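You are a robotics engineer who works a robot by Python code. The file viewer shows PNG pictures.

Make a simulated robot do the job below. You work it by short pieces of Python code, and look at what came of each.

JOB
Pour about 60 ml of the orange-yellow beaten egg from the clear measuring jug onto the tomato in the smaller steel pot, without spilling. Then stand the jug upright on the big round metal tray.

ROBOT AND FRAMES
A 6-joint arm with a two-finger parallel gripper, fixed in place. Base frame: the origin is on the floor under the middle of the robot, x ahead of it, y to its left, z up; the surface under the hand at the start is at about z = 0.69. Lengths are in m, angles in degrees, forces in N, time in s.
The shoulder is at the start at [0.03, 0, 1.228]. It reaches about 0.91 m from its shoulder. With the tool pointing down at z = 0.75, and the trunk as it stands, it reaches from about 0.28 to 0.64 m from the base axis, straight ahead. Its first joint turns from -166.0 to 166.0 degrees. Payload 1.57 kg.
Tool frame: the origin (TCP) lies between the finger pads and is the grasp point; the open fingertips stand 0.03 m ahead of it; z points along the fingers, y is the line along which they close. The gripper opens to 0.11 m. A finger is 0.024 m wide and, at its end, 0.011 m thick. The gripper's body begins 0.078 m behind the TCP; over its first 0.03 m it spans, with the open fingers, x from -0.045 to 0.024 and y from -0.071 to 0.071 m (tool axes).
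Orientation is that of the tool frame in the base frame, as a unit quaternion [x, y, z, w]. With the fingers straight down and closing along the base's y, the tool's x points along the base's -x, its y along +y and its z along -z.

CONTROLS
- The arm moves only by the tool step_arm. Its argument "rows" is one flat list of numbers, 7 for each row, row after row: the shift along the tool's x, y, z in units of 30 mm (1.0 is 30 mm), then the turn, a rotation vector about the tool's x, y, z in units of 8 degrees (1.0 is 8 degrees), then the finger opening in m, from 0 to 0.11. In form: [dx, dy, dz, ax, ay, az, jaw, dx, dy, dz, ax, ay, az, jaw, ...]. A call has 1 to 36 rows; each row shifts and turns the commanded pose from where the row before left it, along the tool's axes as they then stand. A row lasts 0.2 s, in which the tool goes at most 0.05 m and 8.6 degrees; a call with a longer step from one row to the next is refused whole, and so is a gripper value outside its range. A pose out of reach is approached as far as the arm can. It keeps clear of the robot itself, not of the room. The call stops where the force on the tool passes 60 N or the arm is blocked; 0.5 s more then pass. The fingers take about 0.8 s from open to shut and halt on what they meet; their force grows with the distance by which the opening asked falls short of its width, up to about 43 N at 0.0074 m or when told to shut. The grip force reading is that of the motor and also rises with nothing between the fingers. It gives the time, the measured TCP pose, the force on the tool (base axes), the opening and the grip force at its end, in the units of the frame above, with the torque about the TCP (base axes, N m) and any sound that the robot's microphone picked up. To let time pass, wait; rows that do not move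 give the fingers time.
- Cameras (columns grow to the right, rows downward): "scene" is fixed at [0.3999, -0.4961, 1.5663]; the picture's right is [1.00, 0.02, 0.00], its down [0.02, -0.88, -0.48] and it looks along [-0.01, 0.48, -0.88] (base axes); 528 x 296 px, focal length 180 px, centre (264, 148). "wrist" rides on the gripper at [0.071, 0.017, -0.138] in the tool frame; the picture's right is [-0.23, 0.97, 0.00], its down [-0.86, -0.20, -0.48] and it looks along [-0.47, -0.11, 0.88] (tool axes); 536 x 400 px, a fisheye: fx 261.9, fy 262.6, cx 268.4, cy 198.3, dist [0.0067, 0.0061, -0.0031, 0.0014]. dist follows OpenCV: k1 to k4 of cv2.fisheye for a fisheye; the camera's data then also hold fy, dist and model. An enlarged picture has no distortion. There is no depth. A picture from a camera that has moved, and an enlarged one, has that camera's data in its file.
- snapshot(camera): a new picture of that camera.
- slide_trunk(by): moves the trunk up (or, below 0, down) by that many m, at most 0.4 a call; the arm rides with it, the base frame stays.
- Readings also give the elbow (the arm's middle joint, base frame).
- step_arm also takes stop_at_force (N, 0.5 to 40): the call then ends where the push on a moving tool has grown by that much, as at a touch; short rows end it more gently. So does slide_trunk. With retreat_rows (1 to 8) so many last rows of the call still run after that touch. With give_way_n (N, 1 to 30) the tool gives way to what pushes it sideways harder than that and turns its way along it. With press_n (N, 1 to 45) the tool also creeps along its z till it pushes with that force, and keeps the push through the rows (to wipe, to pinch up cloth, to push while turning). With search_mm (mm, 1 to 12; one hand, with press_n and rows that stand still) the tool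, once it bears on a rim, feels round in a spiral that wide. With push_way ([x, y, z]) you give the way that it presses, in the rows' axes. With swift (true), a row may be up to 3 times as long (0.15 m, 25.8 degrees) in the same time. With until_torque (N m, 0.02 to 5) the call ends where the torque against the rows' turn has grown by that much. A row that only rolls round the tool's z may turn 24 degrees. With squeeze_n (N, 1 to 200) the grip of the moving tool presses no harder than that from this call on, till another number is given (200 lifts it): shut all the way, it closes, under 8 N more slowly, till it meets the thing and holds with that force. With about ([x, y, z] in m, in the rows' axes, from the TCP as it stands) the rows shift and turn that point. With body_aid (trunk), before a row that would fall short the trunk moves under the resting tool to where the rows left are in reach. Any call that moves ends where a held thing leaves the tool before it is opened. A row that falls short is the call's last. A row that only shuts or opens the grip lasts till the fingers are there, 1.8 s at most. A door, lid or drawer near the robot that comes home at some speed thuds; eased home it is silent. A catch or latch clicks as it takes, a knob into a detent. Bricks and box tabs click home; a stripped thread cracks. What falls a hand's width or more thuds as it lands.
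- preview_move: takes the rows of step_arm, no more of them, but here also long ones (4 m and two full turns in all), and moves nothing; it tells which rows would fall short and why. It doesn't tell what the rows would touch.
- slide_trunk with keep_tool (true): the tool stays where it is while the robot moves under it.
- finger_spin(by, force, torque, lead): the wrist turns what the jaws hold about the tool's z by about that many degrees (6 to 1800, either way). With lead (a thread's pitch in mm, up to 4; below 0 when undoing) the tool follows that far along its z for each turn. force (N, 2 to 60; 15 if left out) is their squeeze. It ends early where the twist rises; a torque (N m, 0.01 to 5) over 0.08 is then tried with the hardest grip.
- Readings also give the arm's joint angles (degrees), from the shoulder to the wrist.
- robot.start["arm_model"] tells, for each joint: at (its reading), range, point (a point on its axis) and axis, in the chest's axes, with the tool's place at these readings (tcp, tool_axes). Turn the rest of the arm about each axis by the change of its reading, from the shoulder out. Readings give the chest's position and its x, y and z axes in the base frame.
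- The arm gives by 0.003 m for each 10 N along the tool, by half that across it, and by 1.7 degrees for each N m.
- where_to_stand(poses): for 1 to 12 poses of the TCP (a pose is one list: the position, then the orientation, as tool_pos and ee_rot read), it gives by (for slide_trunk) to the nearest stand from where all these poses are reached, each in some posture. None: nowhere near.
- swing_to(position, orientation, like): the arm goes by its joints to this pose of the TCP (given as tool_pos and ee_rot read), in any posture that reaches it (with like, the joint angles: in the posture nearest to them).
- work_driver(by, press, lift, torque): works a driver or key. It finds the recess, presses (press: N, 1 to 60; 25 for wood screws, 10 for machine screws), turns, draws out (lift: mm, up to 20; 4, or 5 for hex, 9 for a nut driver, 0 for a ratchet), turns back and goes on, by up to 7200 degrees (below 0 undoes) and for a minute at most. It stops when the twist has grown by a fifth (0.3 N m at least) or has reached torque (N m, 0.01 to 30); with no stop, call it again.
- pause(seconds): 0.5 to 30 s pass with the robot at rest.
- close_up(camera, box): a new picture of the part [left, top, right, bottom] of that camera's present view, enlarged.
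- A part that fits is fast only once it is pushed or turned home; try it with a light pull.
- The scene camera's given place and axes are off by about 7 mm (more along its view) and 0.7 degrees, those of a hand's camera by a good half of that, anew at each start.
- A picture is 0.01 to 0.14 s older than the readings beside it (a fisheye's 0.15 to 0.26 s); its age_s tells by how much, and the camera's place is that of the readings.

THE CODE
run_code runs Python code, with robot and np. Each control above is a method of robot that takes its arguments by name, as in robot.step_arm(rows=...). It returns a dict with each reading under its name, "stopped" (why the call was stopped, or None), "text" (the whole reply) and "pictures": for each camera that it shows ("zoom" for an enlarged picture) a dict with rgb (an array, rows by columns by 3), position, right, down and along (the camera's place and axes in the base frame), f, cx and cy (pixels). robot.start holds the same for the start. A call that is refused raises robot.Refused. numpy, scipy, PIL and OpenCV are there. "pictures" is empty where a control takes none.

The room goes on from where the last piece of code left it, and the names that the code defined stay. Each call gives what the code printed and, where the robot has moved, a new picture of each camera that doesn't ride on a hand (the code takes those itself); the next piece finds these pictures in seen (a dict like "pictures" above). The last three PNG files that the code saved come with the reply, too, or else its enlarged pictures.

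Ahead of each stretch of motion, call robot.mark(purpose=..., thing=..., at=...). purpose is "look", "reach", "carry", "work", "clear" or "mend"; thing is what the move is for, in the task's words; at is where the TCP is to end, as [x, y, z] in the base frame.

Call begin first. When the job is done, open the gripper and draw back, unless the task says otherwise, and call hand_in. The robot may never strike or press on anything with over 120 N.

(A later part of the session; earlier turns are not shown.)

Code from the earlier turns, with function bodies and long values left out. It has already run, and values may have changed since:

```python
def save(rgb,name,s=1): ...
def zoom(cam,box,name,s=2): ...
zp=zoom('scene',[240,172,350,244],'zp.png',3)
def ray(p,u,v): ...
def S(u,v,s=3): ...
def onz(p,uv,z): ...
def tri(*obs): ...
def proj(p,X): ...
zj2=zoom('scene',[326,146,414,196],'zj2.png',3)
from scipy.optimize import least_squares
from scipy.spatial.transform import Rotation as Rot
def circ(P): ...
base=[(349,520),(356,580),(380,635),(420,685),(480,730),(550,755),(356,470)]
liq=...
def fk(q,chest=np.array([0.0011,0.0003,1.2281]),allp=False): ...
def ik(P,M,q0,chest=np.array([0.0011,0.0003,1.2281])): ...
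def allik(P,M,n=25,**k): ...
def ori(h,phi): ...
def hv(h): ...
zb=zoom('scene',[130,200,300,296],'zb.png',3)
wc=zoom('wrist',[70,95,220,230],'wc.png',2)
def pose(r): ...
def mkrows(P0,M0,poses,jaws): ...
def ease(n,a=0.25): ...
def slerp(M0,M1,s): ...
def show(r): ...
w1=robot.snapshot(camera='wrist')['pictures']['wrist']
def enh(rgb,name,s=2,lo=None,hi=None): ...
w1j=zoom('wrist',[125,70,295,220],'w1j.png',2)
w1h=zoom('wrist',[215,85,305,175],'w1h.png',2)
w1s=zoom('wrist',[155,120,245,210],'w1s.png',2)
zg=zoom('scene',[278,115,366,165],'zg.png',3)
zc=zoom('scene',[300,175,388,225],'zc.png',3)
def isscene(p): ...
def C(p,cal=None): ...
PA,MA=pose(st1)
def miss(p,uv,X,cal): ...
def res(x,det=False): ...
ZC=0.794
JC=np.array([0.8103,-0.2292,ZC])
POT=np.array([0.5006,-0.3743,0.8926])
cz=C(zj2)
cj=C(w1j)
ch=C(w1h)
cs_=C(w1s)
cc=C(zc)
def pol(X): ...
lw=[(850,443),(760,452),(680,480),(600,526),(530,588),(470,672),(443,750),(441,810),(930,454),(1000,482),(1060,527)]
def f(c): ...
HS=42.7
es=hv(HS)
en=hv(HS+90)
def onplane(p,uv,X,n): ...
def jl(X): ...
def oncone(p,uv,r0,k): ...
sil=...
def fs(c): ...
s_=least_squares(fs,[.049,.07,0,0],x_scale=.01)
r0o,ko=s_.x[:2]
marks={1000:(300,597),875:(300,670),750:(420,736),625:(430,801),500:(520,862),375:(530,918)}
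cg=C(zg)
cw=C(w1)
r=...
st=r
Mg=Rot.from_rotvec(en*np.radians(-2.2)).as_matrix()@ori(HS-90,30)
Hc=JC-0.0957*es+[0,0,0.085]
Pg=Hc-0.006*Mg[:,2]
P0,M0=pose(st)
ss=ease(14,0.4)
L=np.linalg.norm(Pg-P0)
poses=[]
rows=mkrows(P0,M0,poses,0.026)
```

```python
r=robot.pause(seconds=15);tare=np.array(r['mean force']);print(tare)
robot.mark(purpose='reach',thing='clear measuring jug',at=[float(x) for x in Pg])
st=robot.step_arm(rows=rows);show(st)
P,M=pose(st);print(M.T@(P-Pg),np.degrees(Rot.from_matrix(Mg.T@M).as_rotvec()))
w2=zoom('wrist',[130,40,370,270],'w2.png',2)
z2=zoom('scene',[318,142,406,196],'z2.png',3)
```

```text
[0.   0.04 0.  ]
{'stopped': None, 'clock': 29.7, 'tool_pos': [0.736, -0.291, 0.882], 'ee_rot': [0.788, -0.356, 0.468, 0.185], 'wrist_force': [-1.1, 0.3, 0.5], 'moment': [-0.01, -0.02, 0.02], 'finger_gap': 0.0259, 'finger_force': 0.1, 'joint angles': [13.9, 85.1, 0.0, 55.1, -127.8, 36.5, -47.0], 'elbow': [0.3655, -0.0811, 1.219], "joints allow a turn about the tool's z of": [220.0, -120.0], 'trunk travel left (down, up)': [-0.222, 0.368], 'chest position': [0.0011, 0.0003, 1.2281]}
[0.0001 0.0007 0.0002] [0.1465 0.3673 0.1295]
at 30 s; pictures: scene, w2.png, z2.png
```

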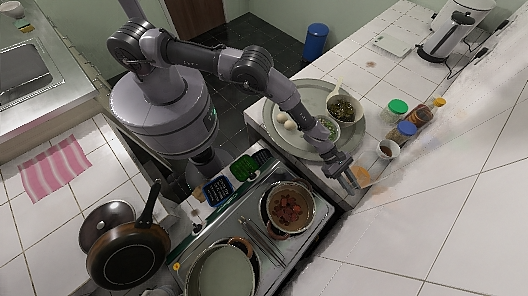

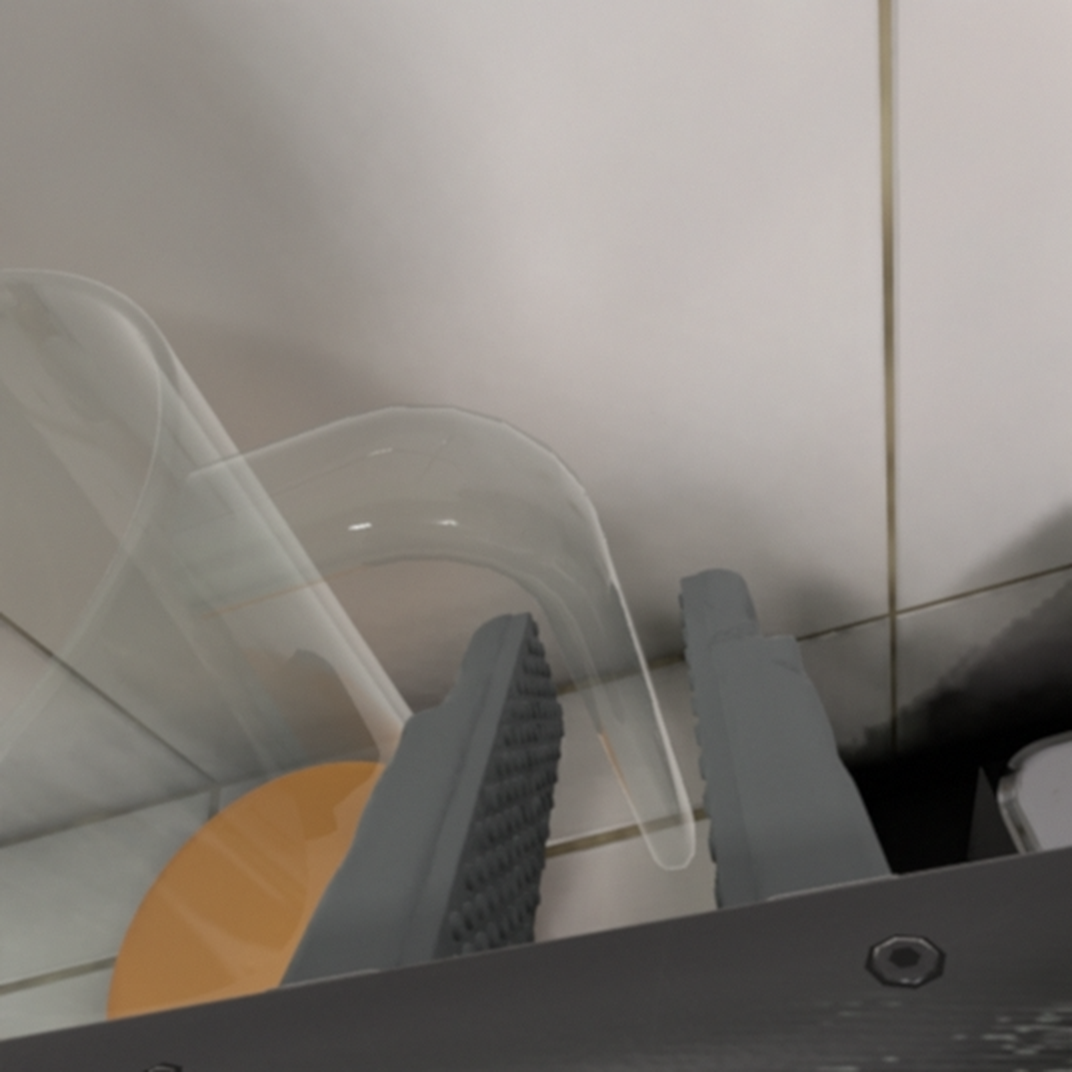

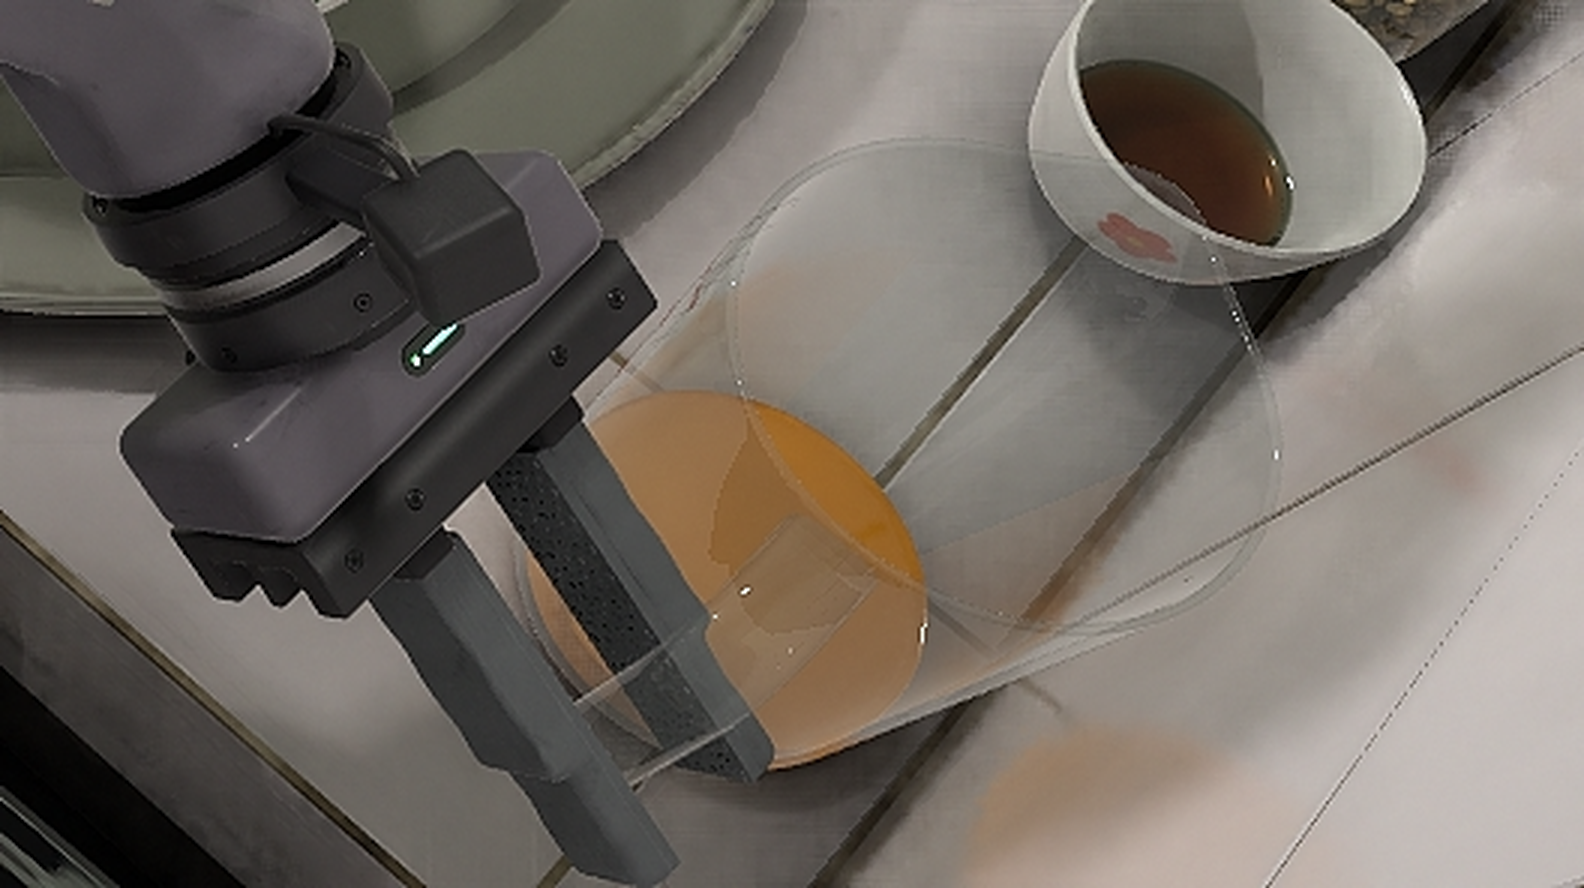

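```python
st_open=st
st=robot.step_arm(rows=[0,0,0,0,0,0,0]);show(st)
st_g=st
w3=zoom('wrist',[130,40,370,270],'w3.png',2)
z3=zoom('scene',[318,142,406,196],'z3.png',3)
w3f=robot.snapshot(camera='wrist')['pictures']['wrist'];save(w3f['rgb'],'w3f.png',2)
```

```text
{'stopped': None, 'clock': 30.7, 'tool_pos': [0.7359, -0.2909, 0.882], 'ee_rot': [0.788, -0.356, 0.467, 0.185], 'wrist_force': [0.5, -0.3, -0.1], 'mean force': [-0.2, 0.05, -0.19], 'moment': [-0.05, 0.05, 0.01], 'finger_gap': 0.0093, 'finger_force': 43.3, 'joint angles': [13.9, 85.1, 0.0, 55.1, -127.9, 36.6, -47.0], 'elbow': [0.3655, -0.0811, 1.219], "joints allow a turn about the tool's z of": [220.0, -120.0], 'trunk travel left (down, up)': [-0.222, 0.368], 'chest position': [0.0011, 0.0003, 1.2281]}
at 31 s; pictures: scene, w3.png, z3.png, w3f.png
```

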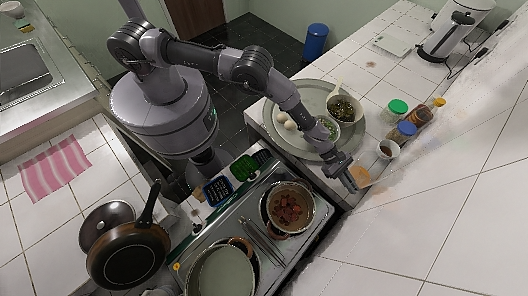

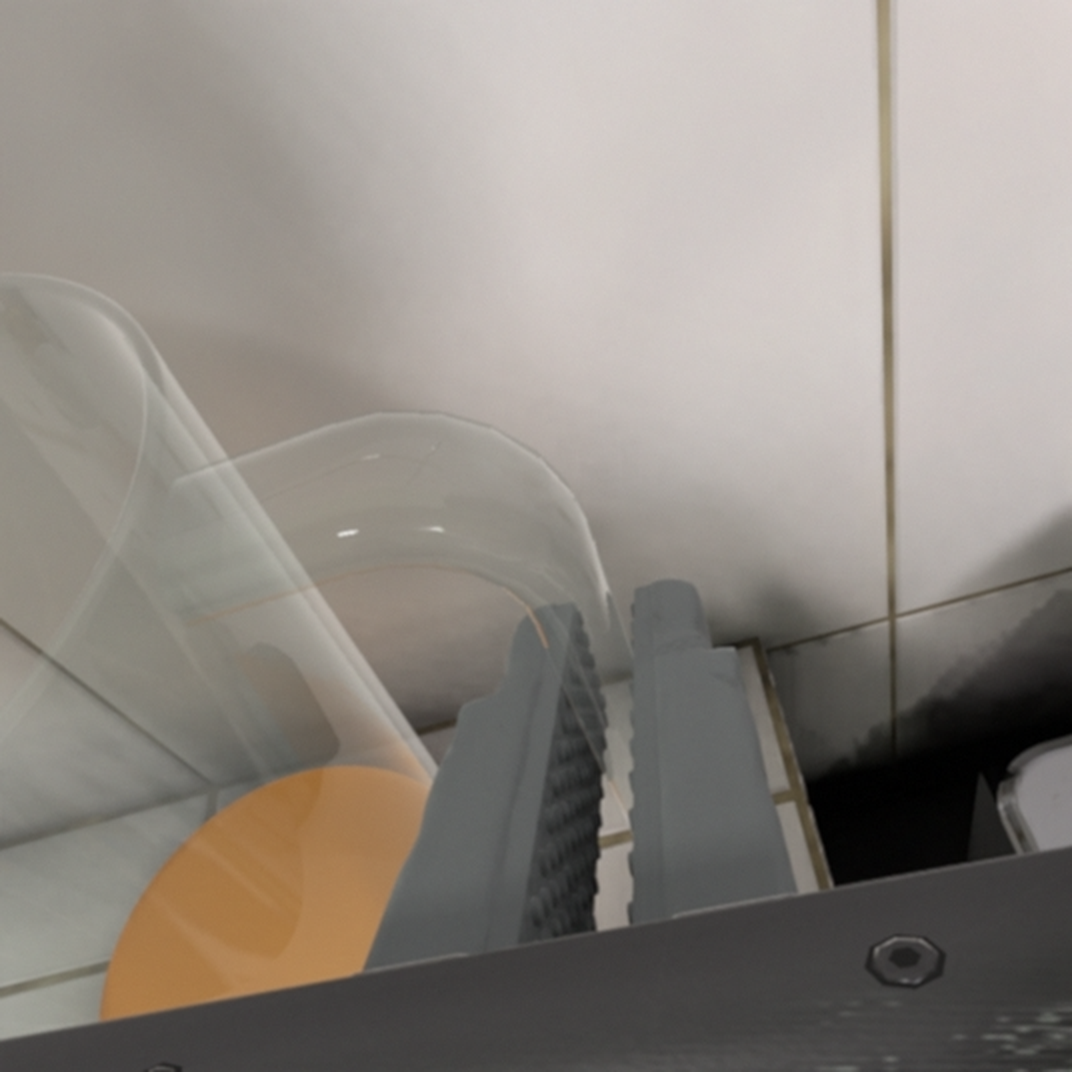

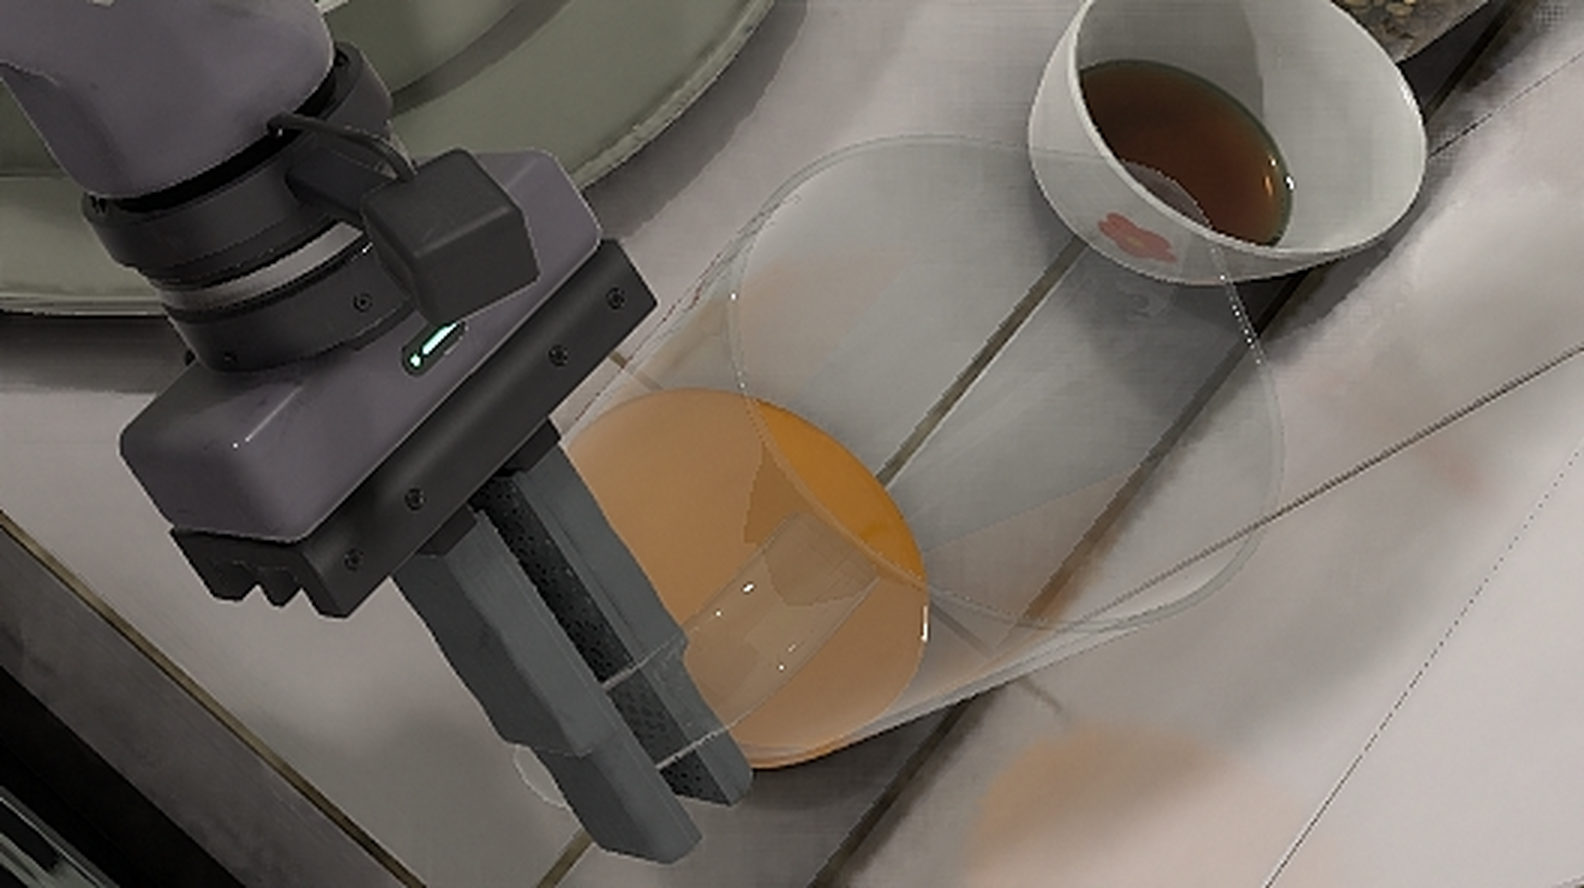

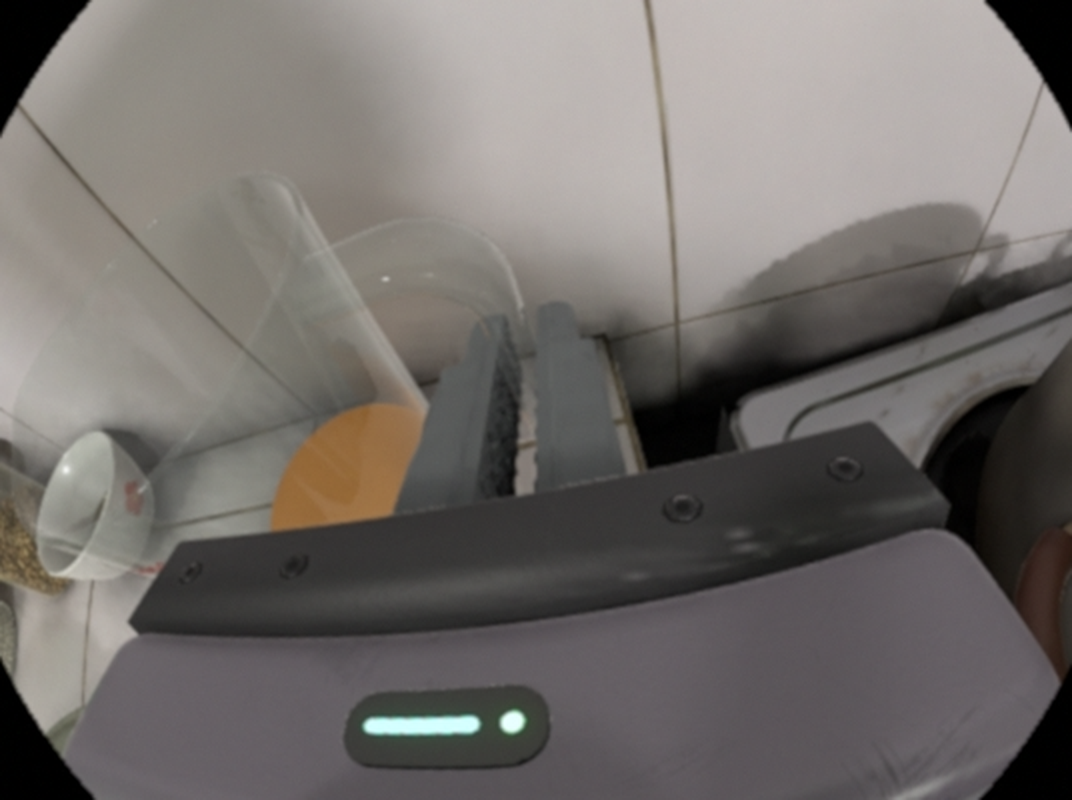

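```python
bp_s=[(860,407),(760,430),(660,490),(580,585),(525,700),(503,820),(960,420),(1050,475),(1115,570),(1152,680),(1160,790)]
bp_w=[(410,344),(320,358),(240,410),(200,490),(200,590),(240,685),(320,780),(430,855),(540,885),(510,360),(620,412),(710,490),(775,585)]
def f(c): return np.array([np.linalg.norm(onz(p_,uv,c[2])[:2]-c[:2])-c[3] for p_,uv in [(C(zb),S(*q)) for q in bp_s]+[(C(wc),S(*q,2)) for q in bp_w]])
BP=least_squares(f,[.24,-.62,.92,.105]).x;print('big pot',BP)
bh=np.array([onz(C(zb),S(*q),BP[2]-.01) for q in [(915,380),(950,347),(1010,338),(1080,365),(1130,430),(1135,520)]]);print(bh)
sh=np.array([onz(C(zp),S(*q),POT[2]-.01) for q in [(460,600),(440,690),(490,780),(600,843),(690,830),(750,110),(830,72),(930,105),(1000,200)]])
a=np.radians(np.arange(0,360,4));U=np.c_[np.cos(a),np.sin(a),0*a]
OBS=np.vstack([POT+0.0895*U,BP[:3]+BP[3]*U,bh,sh])
PG,MG=pose(st_g);RJ0=np.c_[es,en,[0,0,1]];B0=JC+0.001*es
tJ=MG.T@(B0-PG);RJ=MG.T@RJ0
SP=np.array([0.073,0,0.1495])
def jR(h,t): return Rot.from_euler('ZY',[h,t],degrees=True).as_matrix()
def tool_from_jug(B,R): M=R@RJ.T;return B-M@tJ,M
def jug_from_tool(P,M): return P+M@tJ,M@RJ
JP=np.vstack([(0.0507+0.0665*z)*U[::2]+[0,0,z] for z in np.linspace(0,.1495,16)]+[SP])
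from scipy.spatial.distance import cdist
WP=np.array([0.8836,-0.2556,0]);WN=hv(135.3)
def clear(B,R):
    X=JP@R.T+B;return cdist(X,OBS).min(),((X-WP)@WN).min(),X[:,2].min()
from scipy.interpolate import PchipInterpolator,CubicSpline
HP=20.;TOM=np.array([0.499,-0.376,0])
def pourpose(t):
    R=jR(HP,t);sp=TOM-0.012*hv(HP)+[0,0,np.interp(t,[40,60,72,80,90],[1.0,0.95,0.922,0.912,0.91])]
    return sp-R@SP,R
Bend=pourpose(60)[0];print(Bend)
for t in (60,66,70,75,80,85):
    B,R=pourpose(t);print(t,clear(B,R),ik(*tool_from_jug(B,R),[20,55,0,100,-130,95,-130]))
Bl=B0+0.03*en+[0,0,0.07]
K=np.array([np.r_[Bl,HS,0],np.r_[0.72,-0.215,0.925,39,0],np.r_[0.55,-0.305,0.95,29,8],np.r_[0.42,-0.385,0.955,22,33],np.r_[Bend,HP,60]])
cs=PchipInterpolator([0,.17,.47,.75,1],K)
q=np.array(st['joint angles'])
for s in np.linspace(0,1,15):
    k=cs(s);R=jR(k[3],k[4]);P,M=tool_from_jug(k[:3],R);q,e=ik(P,M,q);print(round(s,2),np.array(clear(k[:3],R)),P,q.round(0),round(e,4))
```

```text
big pot [ 0.2796 -0.6009  0.9185  0.1009]
[[ 0.2904 -0.492   0.9085]
 [ 0.3015 -0.4815  0.9085]
 [ 0.3223 -0.4781  0.9085]
 [ 0.3475 -0.486   0.9085]
 [ 0.3661 -0.5056  0.9085]
 [ 0.3692 -0.5321  0.9085]]
[ 0.3318 -0.4369  0.9385]
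60 (np.float64(0.017996585316362675), np.float64(0.15316927150856385), np.float64(0.8945623665043929)) (array([  28.6268,   48.3924,    0.    ,  116.9218, -131.9658,   82.1911,  -99.2184]), np.float64(1.6010955844524048e-10))
66 (np.float64(0.01797426873278417), np.float64(0.150679428532181), np.float64(0.8955649355655978)) (array([  26.6128,   50.9662,    0.    ,  113.5357, -130.6096,   86.2236, -107.135 ]), np.float64(7.348288959700595e-13))
70 (np.float64(0.017943743107006364), np.float64(0.14895169828878105), np.float64(0.896489800683005)) (array([  25.3286,   52.8725,    0.    ,  111.0694, -130.0592,   89.0004, -112.41  ]), np.float64(5.279692266012179e-15))
75 (np.float64(0.020914782616130768), np.float64(0.1467304864766584), np.float64(0.9010966986834194)) (array([  23.7974,   54.9679,    0.    ,  107.9583, -129.6691,   92.4637, -119.2821]), np.float64(1.086902045929469e-09))
80 (np.float64(0.023785848876797085), np.float64(0.14428156819213947), np.float64(0.9080008103309661)) (array([  22.3548,   56.9755,    0.    ,  104.7548, -129.7017,   95.9584, -126.3333]), np.float64(4.086823502725933e-12))
85 (np.float64(0.029589023381376863), np.float64(0.1416614806997118), np.float64(0.911)) (array([  21.005 ,   58.4388,    0.    ,  101.7068, -130.1228,   99.4111, -133.768 ]), np.float64(4.21898922690925e-13))
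0.0 [0.1769 0.04   0.864 ] [ 0.7156 -0.2689  0.952 ] [  12.   70.    0.   74. -132.   40.  -42.] 0.0
0.07 [0.1537 0.0582 0.8958] [ 0.6867 -0.2689  0.9838] [  13.   63.    0.   84. -135.   43.  -40.] 0.0
0.14 [0.1299 0.0769 0.9198] [ 0.6543 -0.2712  1.0078] [  13.   57.    0.   93. -137.   45.  -37.] 0.0
0.21 [0.103  0.0957 0.9307] [ 0.6176 -0.2767  1.0193] [  14.   53.    0.  101. -140.   48.  -34.] 0.0
0.29 [0.0744 0.1105 0.9374] [ 0.5764 -0.2912  1.0293] [  16.   49.    0.  108. -142.   51.  -33.] 0.0
0.36 [0.0577 0.122  0.9413] [ 0.534  -0.311   1.0386] [  19.   45.    0.  115. -144.   53.  -33.] 0.0
0.43 [0.0574 0.1312 0.9429] [ 0.4943 -0.3313  1.0467] [  22.   42.    0.  119. -145.   55.  -35.] 0.0
0.5 [0.0524 0.1391 0.9425] [ 0.4604 -0.3479  1.0538] [  24.   40.    0.  123. -145.   57.  -38.] 0.0
0.57 [0.0485 0.1438 0.9397] [ 0.4329 -0.3622  1.0628] [  26.   39.    0.  124. -142.   58.  -45.] 0.0
0.64 [0.0532 0.1457 0.9352] [ 0.4112 -0.3753  1.0721] [  27.   38.    0.  125. -137.   61.  -56.] 0.0
0.71 [0.05   0.1465 0.93  ] [ 0.3941 -0.3874  1.0794] [  27.   38.    0.  124. -133.   64.  -66.] 0.0
0.79 [0.0393 0.1479 0.9244] [ 0.3799 -0.3982  1.0833] [  28.   39.    0.  123. -131.   67.  -75.] 0.0
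0.86 [0.0236 0.1493 0.9161] [ 0.3689 -0.4078  1.0823] [  28.   41.    0.  121. -131.   72.  -83.] 0.0
0.93 [0.03   0.1509 0.9057] [ 0.3609 -0.416   1.0767] [  29.   44.    0.  119. -131.   77.  -91.] 0.0
1.0 [0.018  0.1532 0.8946] [ 0.3558 -0.4227  1.0669] [  29.   48.    0.  117. -132.   82.  -99.] 0.0
at 31 s; pictures: none, as the robot has not moved
```

```python
P0,M0=pose(st)
poses=[(P0+0.03*en*s**1.5+np.array([0,0,0.07])*s,M0) for s in ease(8,0.5)]
rows=mkrows(P0,M0,poses,0)
robot.mark(purpose='carry',thing='clear measuring jug',at=[float(x) for x in poses[-1][0]])
st=robot.step_arm(rows=rows);show(st)
r=robot.pause(seconds=20);F0=np.array(r['mean force']);print(F0);st=r;st_l=r
w4=zoom('wrist',[130,40,370,270],'w4.png',2)
z4=zoom('scene',[322,130,410,184],'z4.png',3)
w4f=robot.snapshot(camera='wrist')['pictures']['wrist'];save(w4f['rgb'],'w4f.png',2)
```

```text
rows 8 max step mm 14.9 deg 0.0
{'stopped': None, 'clock': 33.0, 'tool_pos': [0.7149, -0.2684, 0.952], 'ee_rot': [0.788, -0.356, 0.467, 0.185], 'wrist_force': [0.4, -1.2, -2.3], 'moment': [-0.14, 0.16, -0.01], 'finger_gap': 0.0093, 'finger_force': 43.7, 'joint angles': [12.2, 70.7, 0.0, 73.4, -131.7, 39.8, -42.7], 'elbow': [0.359, -0.0699, 1.3072], "joints allow a turn about the tool's z of": [210.0, -130.0], 'trunk travel left (down, up)': [-0.222, 0.368], 'chest position': [0.0013, 0.0003, 1.2281]}
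[ 0.04  0.02 -2.46]
at 53 s; pictures: scene, w4.png, z4.png, w4f.png
```

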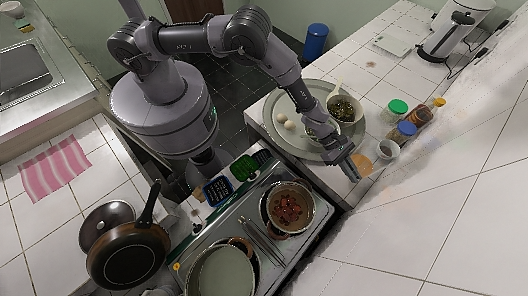

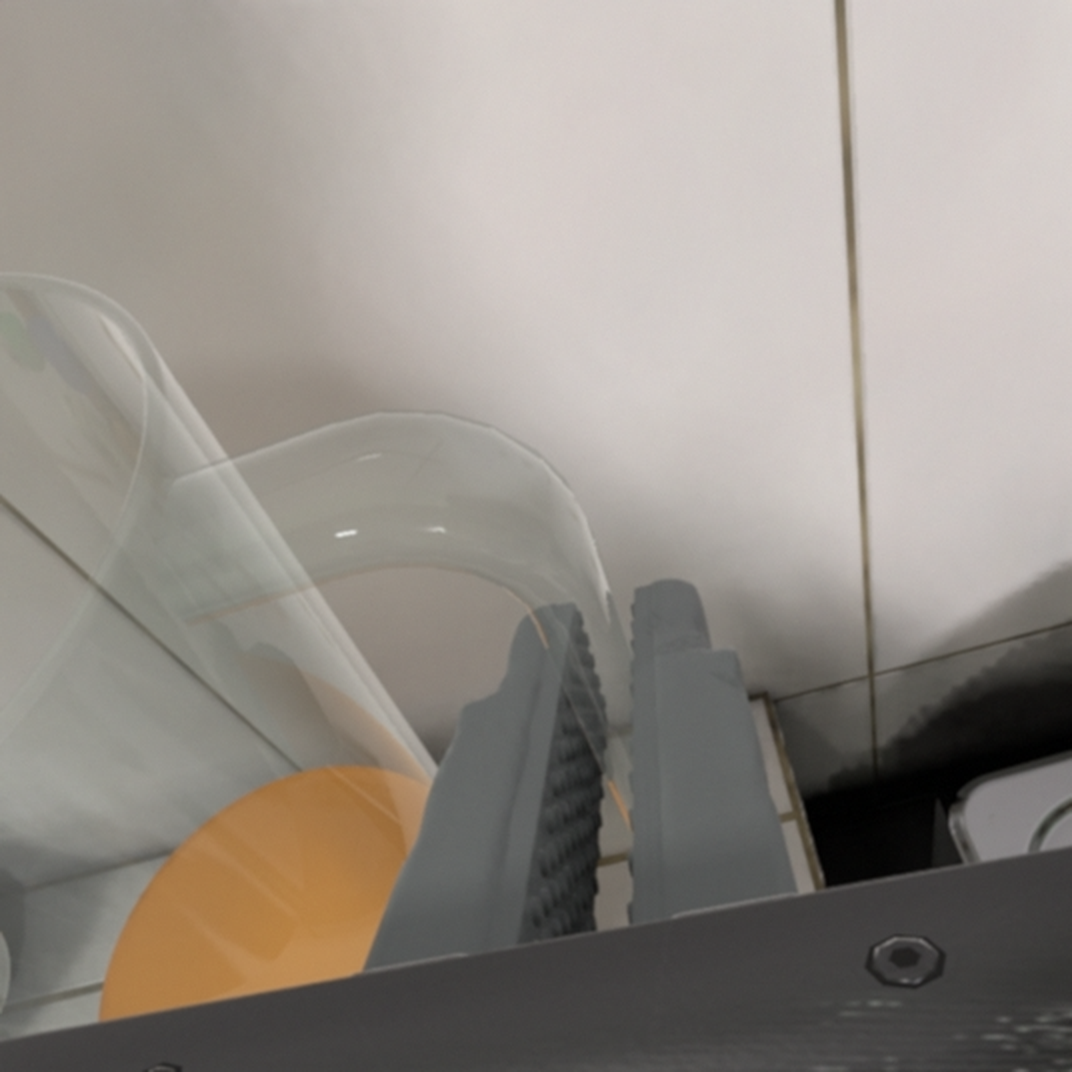

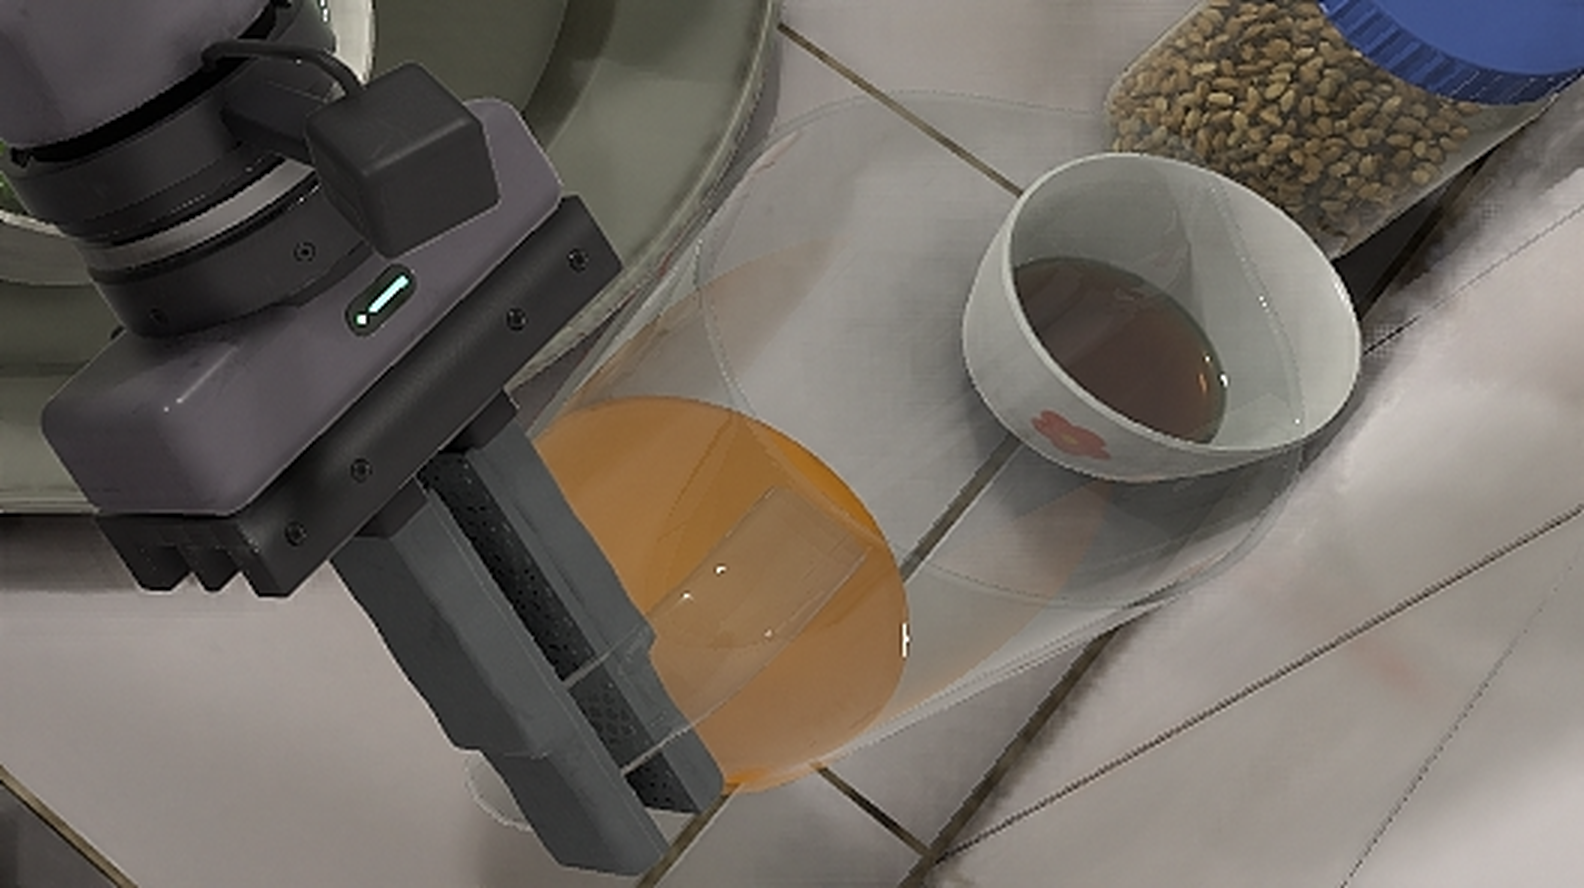

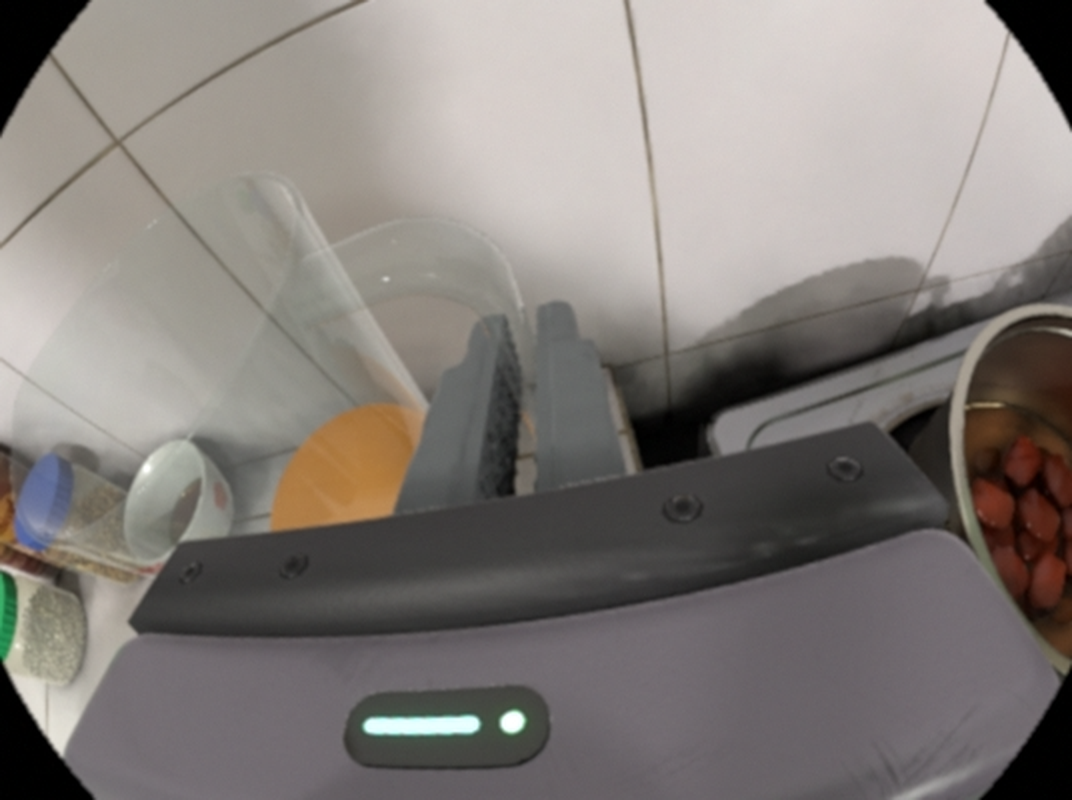

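```python
P0,M0=pose(st)
poses=[]
for s in ease(30,0.35):
    k=cs(s);poses.append(tool_from_jug(k[:3],jR(k[3],k[4])))
rows=mkrows(P0,M0,poses,0)
pv=robot.preview_move(rows=rows)['text'];print(pv)
if 'every row' in pv:
    robot.mark(purpose='carry',thing='clear measuring jug',at=[float(x) for x in poses[-1][0]])
    st=robot.step_arm(rows=rows);show(st)
def jstate(r):
    B,R=jug_from_tool(*pose(r));print('spout',B+R@SP,'ypr',Rot.from_matrix(R).as_euler('ZYX',degrees=True),'tilt',np.degrees(np.arccos(R[2,2])),'side',np.degrees(R[2,1]));return B,R
jstate(st);st60=st
w5f=robot.snapshot(camera='wrist')['pictures']['wrist'];save(w5f['rgb'],'w5f.png',2)
z5=zoom('scene',[222,178,332,244],'z5.png',3)
w5=zoom('wrist',[0,180,200,310],'w5.png',2)
```

```text
rows 30 max step mm 29.8 deg 4.81
every row is in reach
{'stopped': None, 'clock': 59.2, 'tool_pos': [0.3577, -0.4231, 1.067], 'ee_rot': [0.762, -0.236, 0.12, 0.591], 'wrist_force': [-0.4, 0.6, -2.4], 'moment': [-0.01, 0.06, 0.02], 'finger_gap': 0.0094, 'finger_force': 42.7, 'joint angles': [28.4, 48.3, 0.0, 116.6, -131.3, 81.6, -99.6], 'elbow': [0.2758, -0.1329, 1.4286], "joints allow a turn about the tool's z of": [270.0, -70.0], 'trunk travel left (down, up)': [-0.222, 0.368], 'chest position': [0.0012, 0.0001, 1.2281]}
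spout [ 0.4895 -0.3796  0.9502] ypr [20.7491 59.9146  0.8285] tilt 59.91811961809449 side 0.4152955916292415
at 59 s; pictures: scene, w5f.png, z5.png, w5.png
```

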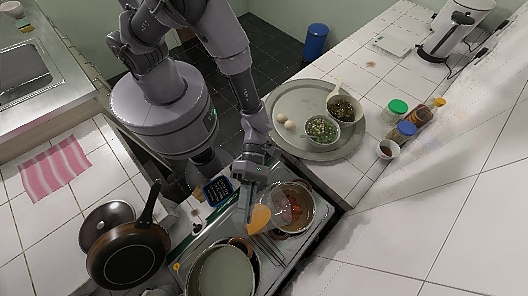

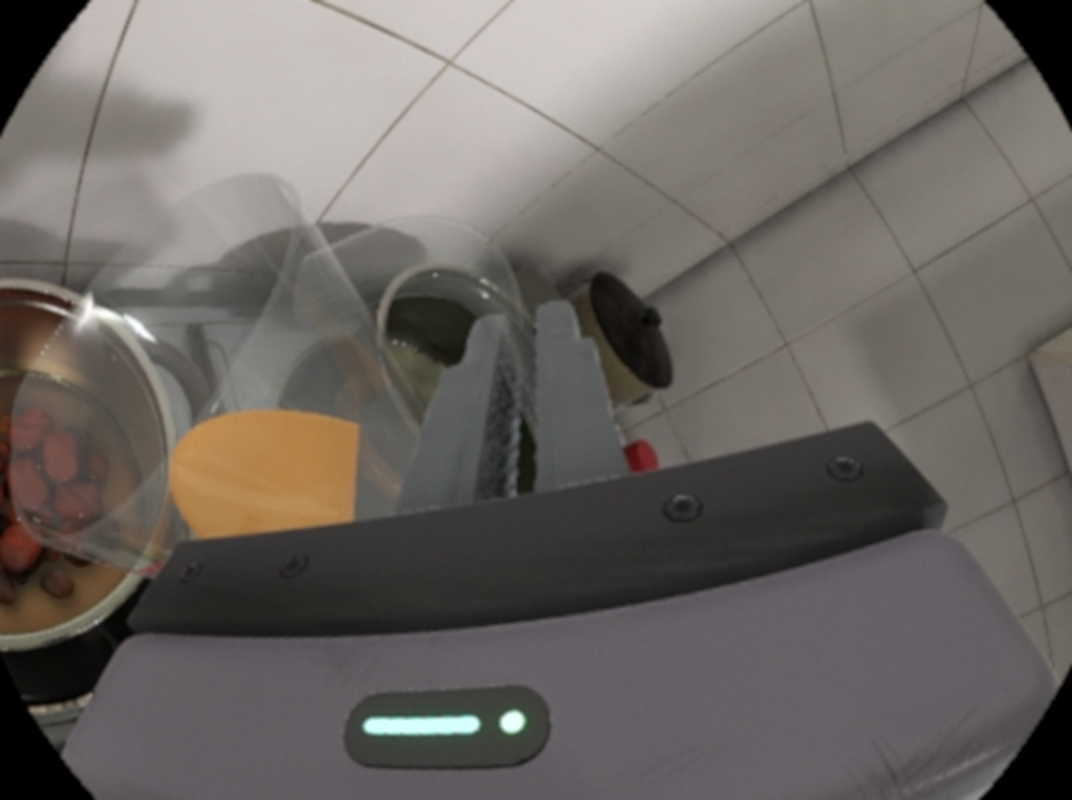

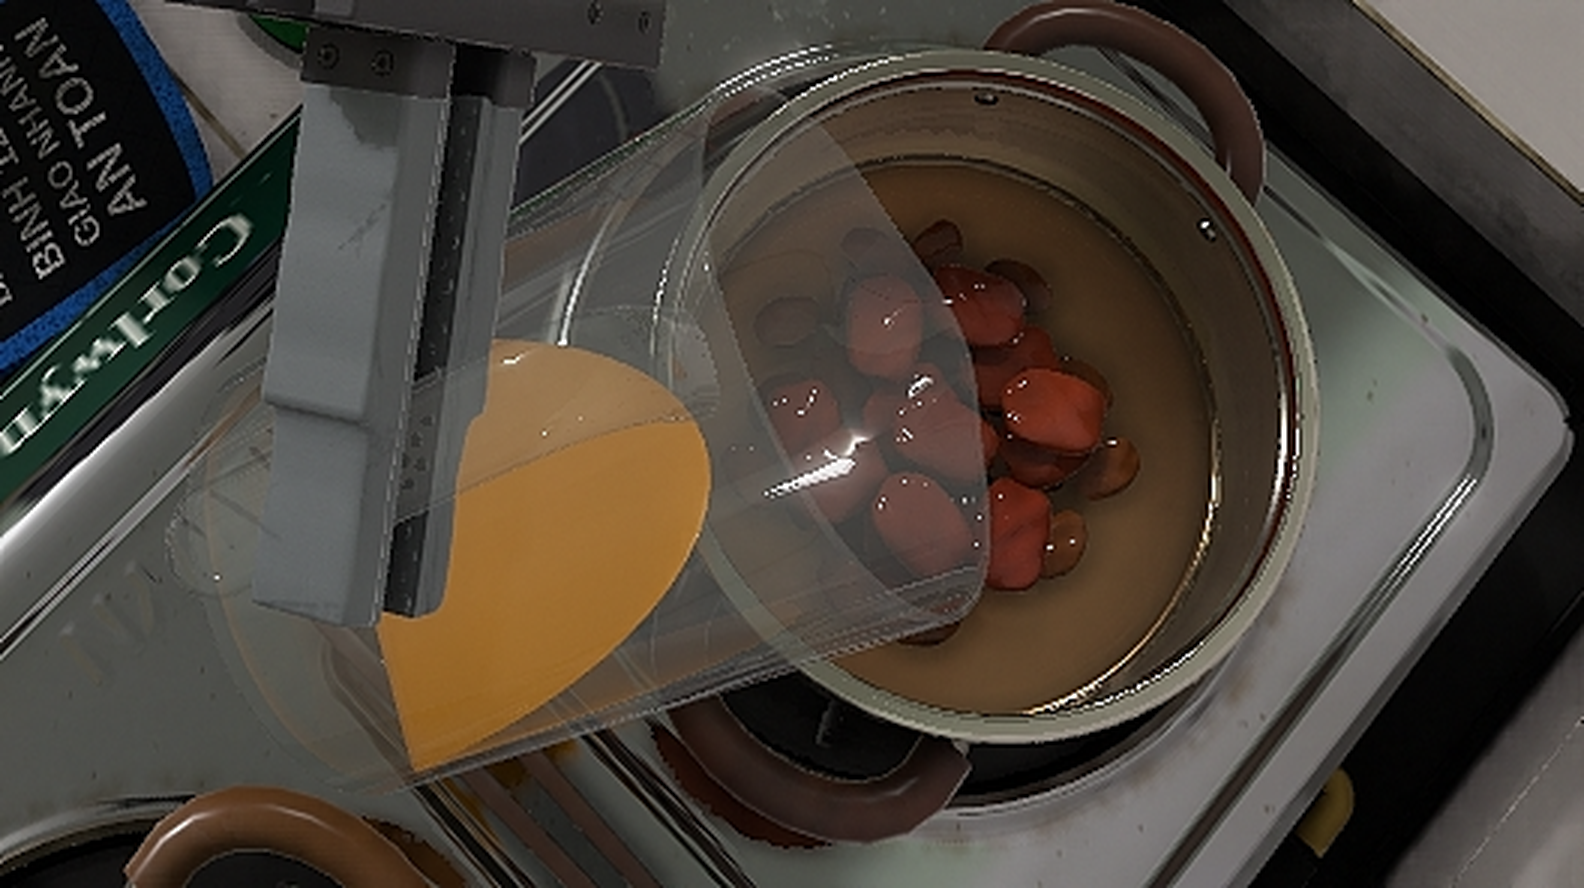

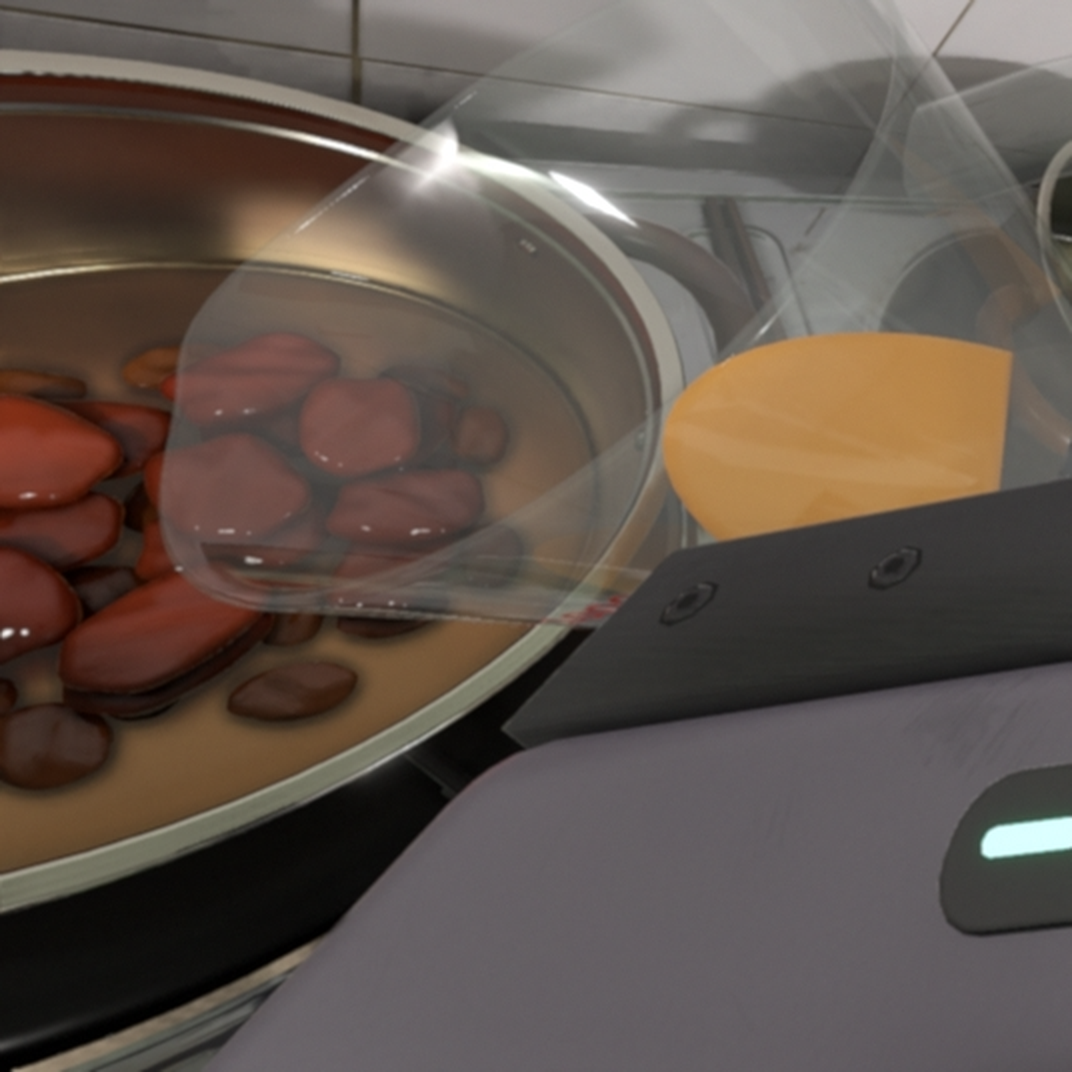

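```python
B,R=jug_from_tool(*pose(st60))
e_s=[(500,339),(560,345),(620,363),(670,395),(700,435),(711,480),(700,535),(665,595),(610,655),(550,700),(480,742),(425,768)]
e_w=[(1000,351),(940,337),(870,332),(800,337),(740,354),(695,382),(670,412),(663,445),(672,482),(690,515),(708,537)]
b_s=[(378,630),(395,700),(411,765)];b_w=[(1010,360),(1005,420),(1000,485)]
def toJ(p_,uv,z): return R.T@(onz(p_,uv,z)-B)
for z in np.arange(0.930,0.9451,0.003):
    A=np.array([toJ(C(z5),S(*q),z) for q in e_s]);W=np.array([toJ(C(w5),S(*q,2),z) for q in e_w])
    print(round(z,3),'r-res s',((np.hypot(A[:,0],A[:,1])-0.0665*A[:,2])*1000).round(1),'w',((np.hypot(W[:,0],W[:,1])-0.0665*W[:,2])*1000).round(1))
    print('    bottom',[round(toJ(C(z5),S(*q),z)[2]*1000,1) for q in b_s],[round(toJ(C(w5),S(*q,2),z)[2]*1000,1) for q in b_w],'tip',A[:,2].max(),W[:,2].max())
def vol(t,lev,ri=0.0485,zb=0.004,k=0.0665,H=0.1495):
    z=np.linspace(zb,H,1500);r=ri+k*z;t=np.radians(max(t,1e-3))
    s=np.clip((z*np.cos(t)-lev)/np.sin(t),-r,r)
    return np.trapezoid(r*r*np.arccos(s/r)-s*np.sqrt(r*r-s*s),z)*1e6
print([ (round(z,3),round(vol(59.9,z-B[2]))) for z in np.arange(0.930,0.9451,0.003)],vol(0,0.0196))
r=robot.pause(seconds=20);F1=np.array(r['mean force']);print(F1);st=r
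```

```text
0.93 r-res s [54.  53.6 52.9 52.1 51.5 51.  50.2 49.1 48.3 47.2 46.4 45.8] w [51.9 53.  53.  53.  52.6 52.2 52.  51.7 51.3 51.3 51.4]
    bottom [np.float64(4.3), np.float64(4.0), np.float64(3.7)] [np.float64(3.7), np.float64(3.4), np.float64(3.0)] tip 0.0807471255213166 0.08215204025486009
0.933 r-res s [51.8 51.1 50.3 49.3 48.7 48.2 47.6 46.9 46.4 45.7 45.4 45.2] w [49.4 50.3 50.1 50.  49.7 49.4 49.4 49.3 49.2 49.4 49.6]
    bottom [np.float64(5.9), np.float64(5.6), np.float64(5.4)] [np.float64(6.5), np.float64(6.3), np.float64(5.9)] tip 0.08203205124836253 0.08390454495472031
0.936 r-res s [49.6 48.7 47.6 46.5 45.8 45.5 45.  44.7 44.6 44.4 44.5 44.7] w [46.9 47.5 47.2 47.  46.8 46.6 46.8 46.9 47.  47.5 47.9]
    bottom [np.float64(7.6), np.float64(7.2), np.float64(7.0)] [np.float64(9.4), np.float64(9.1), np.float64(8.7)] tip 0.08331697697540841 0.0856570496545805
0.939 r-res s [47.5 46.4 45.  43.7 43.  42.7 42.5 42.5 42.9 43.2 43.8 44.4] w [44.5 44.8 44.3 44.1 43.8 43.8 44.2 44.5 44.9 45.7 46.3]
    bottom [np.float64(9.2), np.float64(8.9), np.float64(8.7)] [np.float64(12.2), np.float64(11.9), np.float64(11.5)] tip 0.08460190270245428 0.08740955435444074
0.942 r-res s [45.5 44.  42.4 40.9 40.2 40.  40.  40.4 41.3 42.  43.2 44.2] w [42.2 42.2 41.4 41.1 40.9 41.1 41.7 42.2 42.9 43.9 44.7]
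    bottom [np.float64(10.9), np.float64(10.5), np.float64(10.3)] [np.float64(15.0), np.float64(14.8), np.float64(14.4)] tip 0.08588682842950021 0.08916205905430097
0.945 r-res s [43.6 41.8 39.8 38.1 37.3 37.3 37.6 38.4 39.9 41.1 42.8 44.1] w [39.9 39.5 38.5 38.1 38.  38.4 39.2 40.  41.  42.2 43.3]
    bottom [np.float64(12.5), np.float64(12.2), np.float64(12.0)] [np.float64(17.9), np.float64(17.6), np.float64(17.2)] tip 0.08717175415654614 0.09091456375416117
[(np.float64(0.93), 78), (np.float64(0.933), 97), (np.float64(0.936), 118), (np.float64(0.939), 142), (np.float64(0.942), 168), (np.float64(0.945), 196)] 118.88143405272982
[ 0.04  0.01 -2.46]
at 79 s; pictures: scene
```

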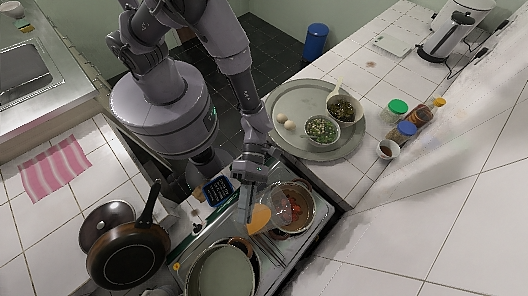

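```python
kw=dict(ri=0.0485,zb=0.0068)
print(vol(59.9,0.934-B[2],**kw),vol(0,0.0196,**kw))
def keep(t,rl): return vol(t,0.1495*np.cos(np.radians(t))-rl*np.sin(np.radians(t)),**kw)
for t in range(66,85): print(t,round(keep(t,0.0584),1),round(keep(t,0.071),1))
```

```text
95.11238926288911 98.07785284929858
66 270.0 143.0
67 250.2 126.6
68 231.0 111.1
69 212.3 96.4
70 194.1 82.5
71 176.5 69.5
72 159.5 57.4
73 143.1 46.2
74 127.3 36.1
75 112.1 27.1
76 97.6 19.1
77 83.8 12.4
78 70.6 7.1
79 58.3 3.2
80 46.7 0.8
81 36.0 0.0
82 26.2 0.0
83 17.5 0.0
84 10.1 0.0
at 79 s; pictures: none, as the robot has not moved
```

```python
def tilt(t0,t1,n,a=0.4):
    Pa,Ma=tool_from_jug(*pourpose(t0))
    poses=[tool_from_jug(*pourpose(t0+(t1-t0)*s)) for s in ease(n,a)]
    rows=mkrows(Pa,Ma,poses,0)
    robot.mark(purpose='work',thing='beaten egg onto the tomato',at=[float(x) for x in poses[-1][0]])
    return robot.step_arm(rows=rows)
st=tilt(60,72.5,12);show(st);jstate(st)
z6a=zoom('scene',[222,178,332,244],'z6a.png',2)
r=robot.pause(seconds=3);print(r['mean force']);st=r
z6=zoom('scene',[222,178,332,244],'z6.png',3)
w6=zoom('wrist',[0,180,200,310],'w6.png',2)
```

```text
rows 12 max step mm 3.5 deg 1.46
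{'stopped': None, 'clock': 81.6, 'tool_pos': [0.383, -0.4126, 1.0668], 'ee_rot': [0.746, -0.17, 0.053, 0.642], 'wrist_force': [1.4, -0.1, -2.2], 'moment': [-0.02, -0.01, -0.01], 'finger_gap': 0.0094, 'finger_force': 43.1, 'joint angles': [24.4, 54.1, 0.0, 109.2, -129.5, 90.5, -115.8], 'elbow': [0.3045, -0.124, 1.4], "joints allow a turn about the tool's z of": [280.0, -50.0], 'trunk travel left (down, up)': [-0.222, 0.368], 'chest position': [0.0013, 0.0003, 1.2281]}
spout [ 0.4885 -0.3795  0.923 ] ypr [20.0733 72.3108 -0.0064] tilt 72.31078763815185 side -0.001942723124349392
[-0.04, 0.0, -2.54]
at 85 s; pictures: scene, z6a.png, z6.png, w6.png
```

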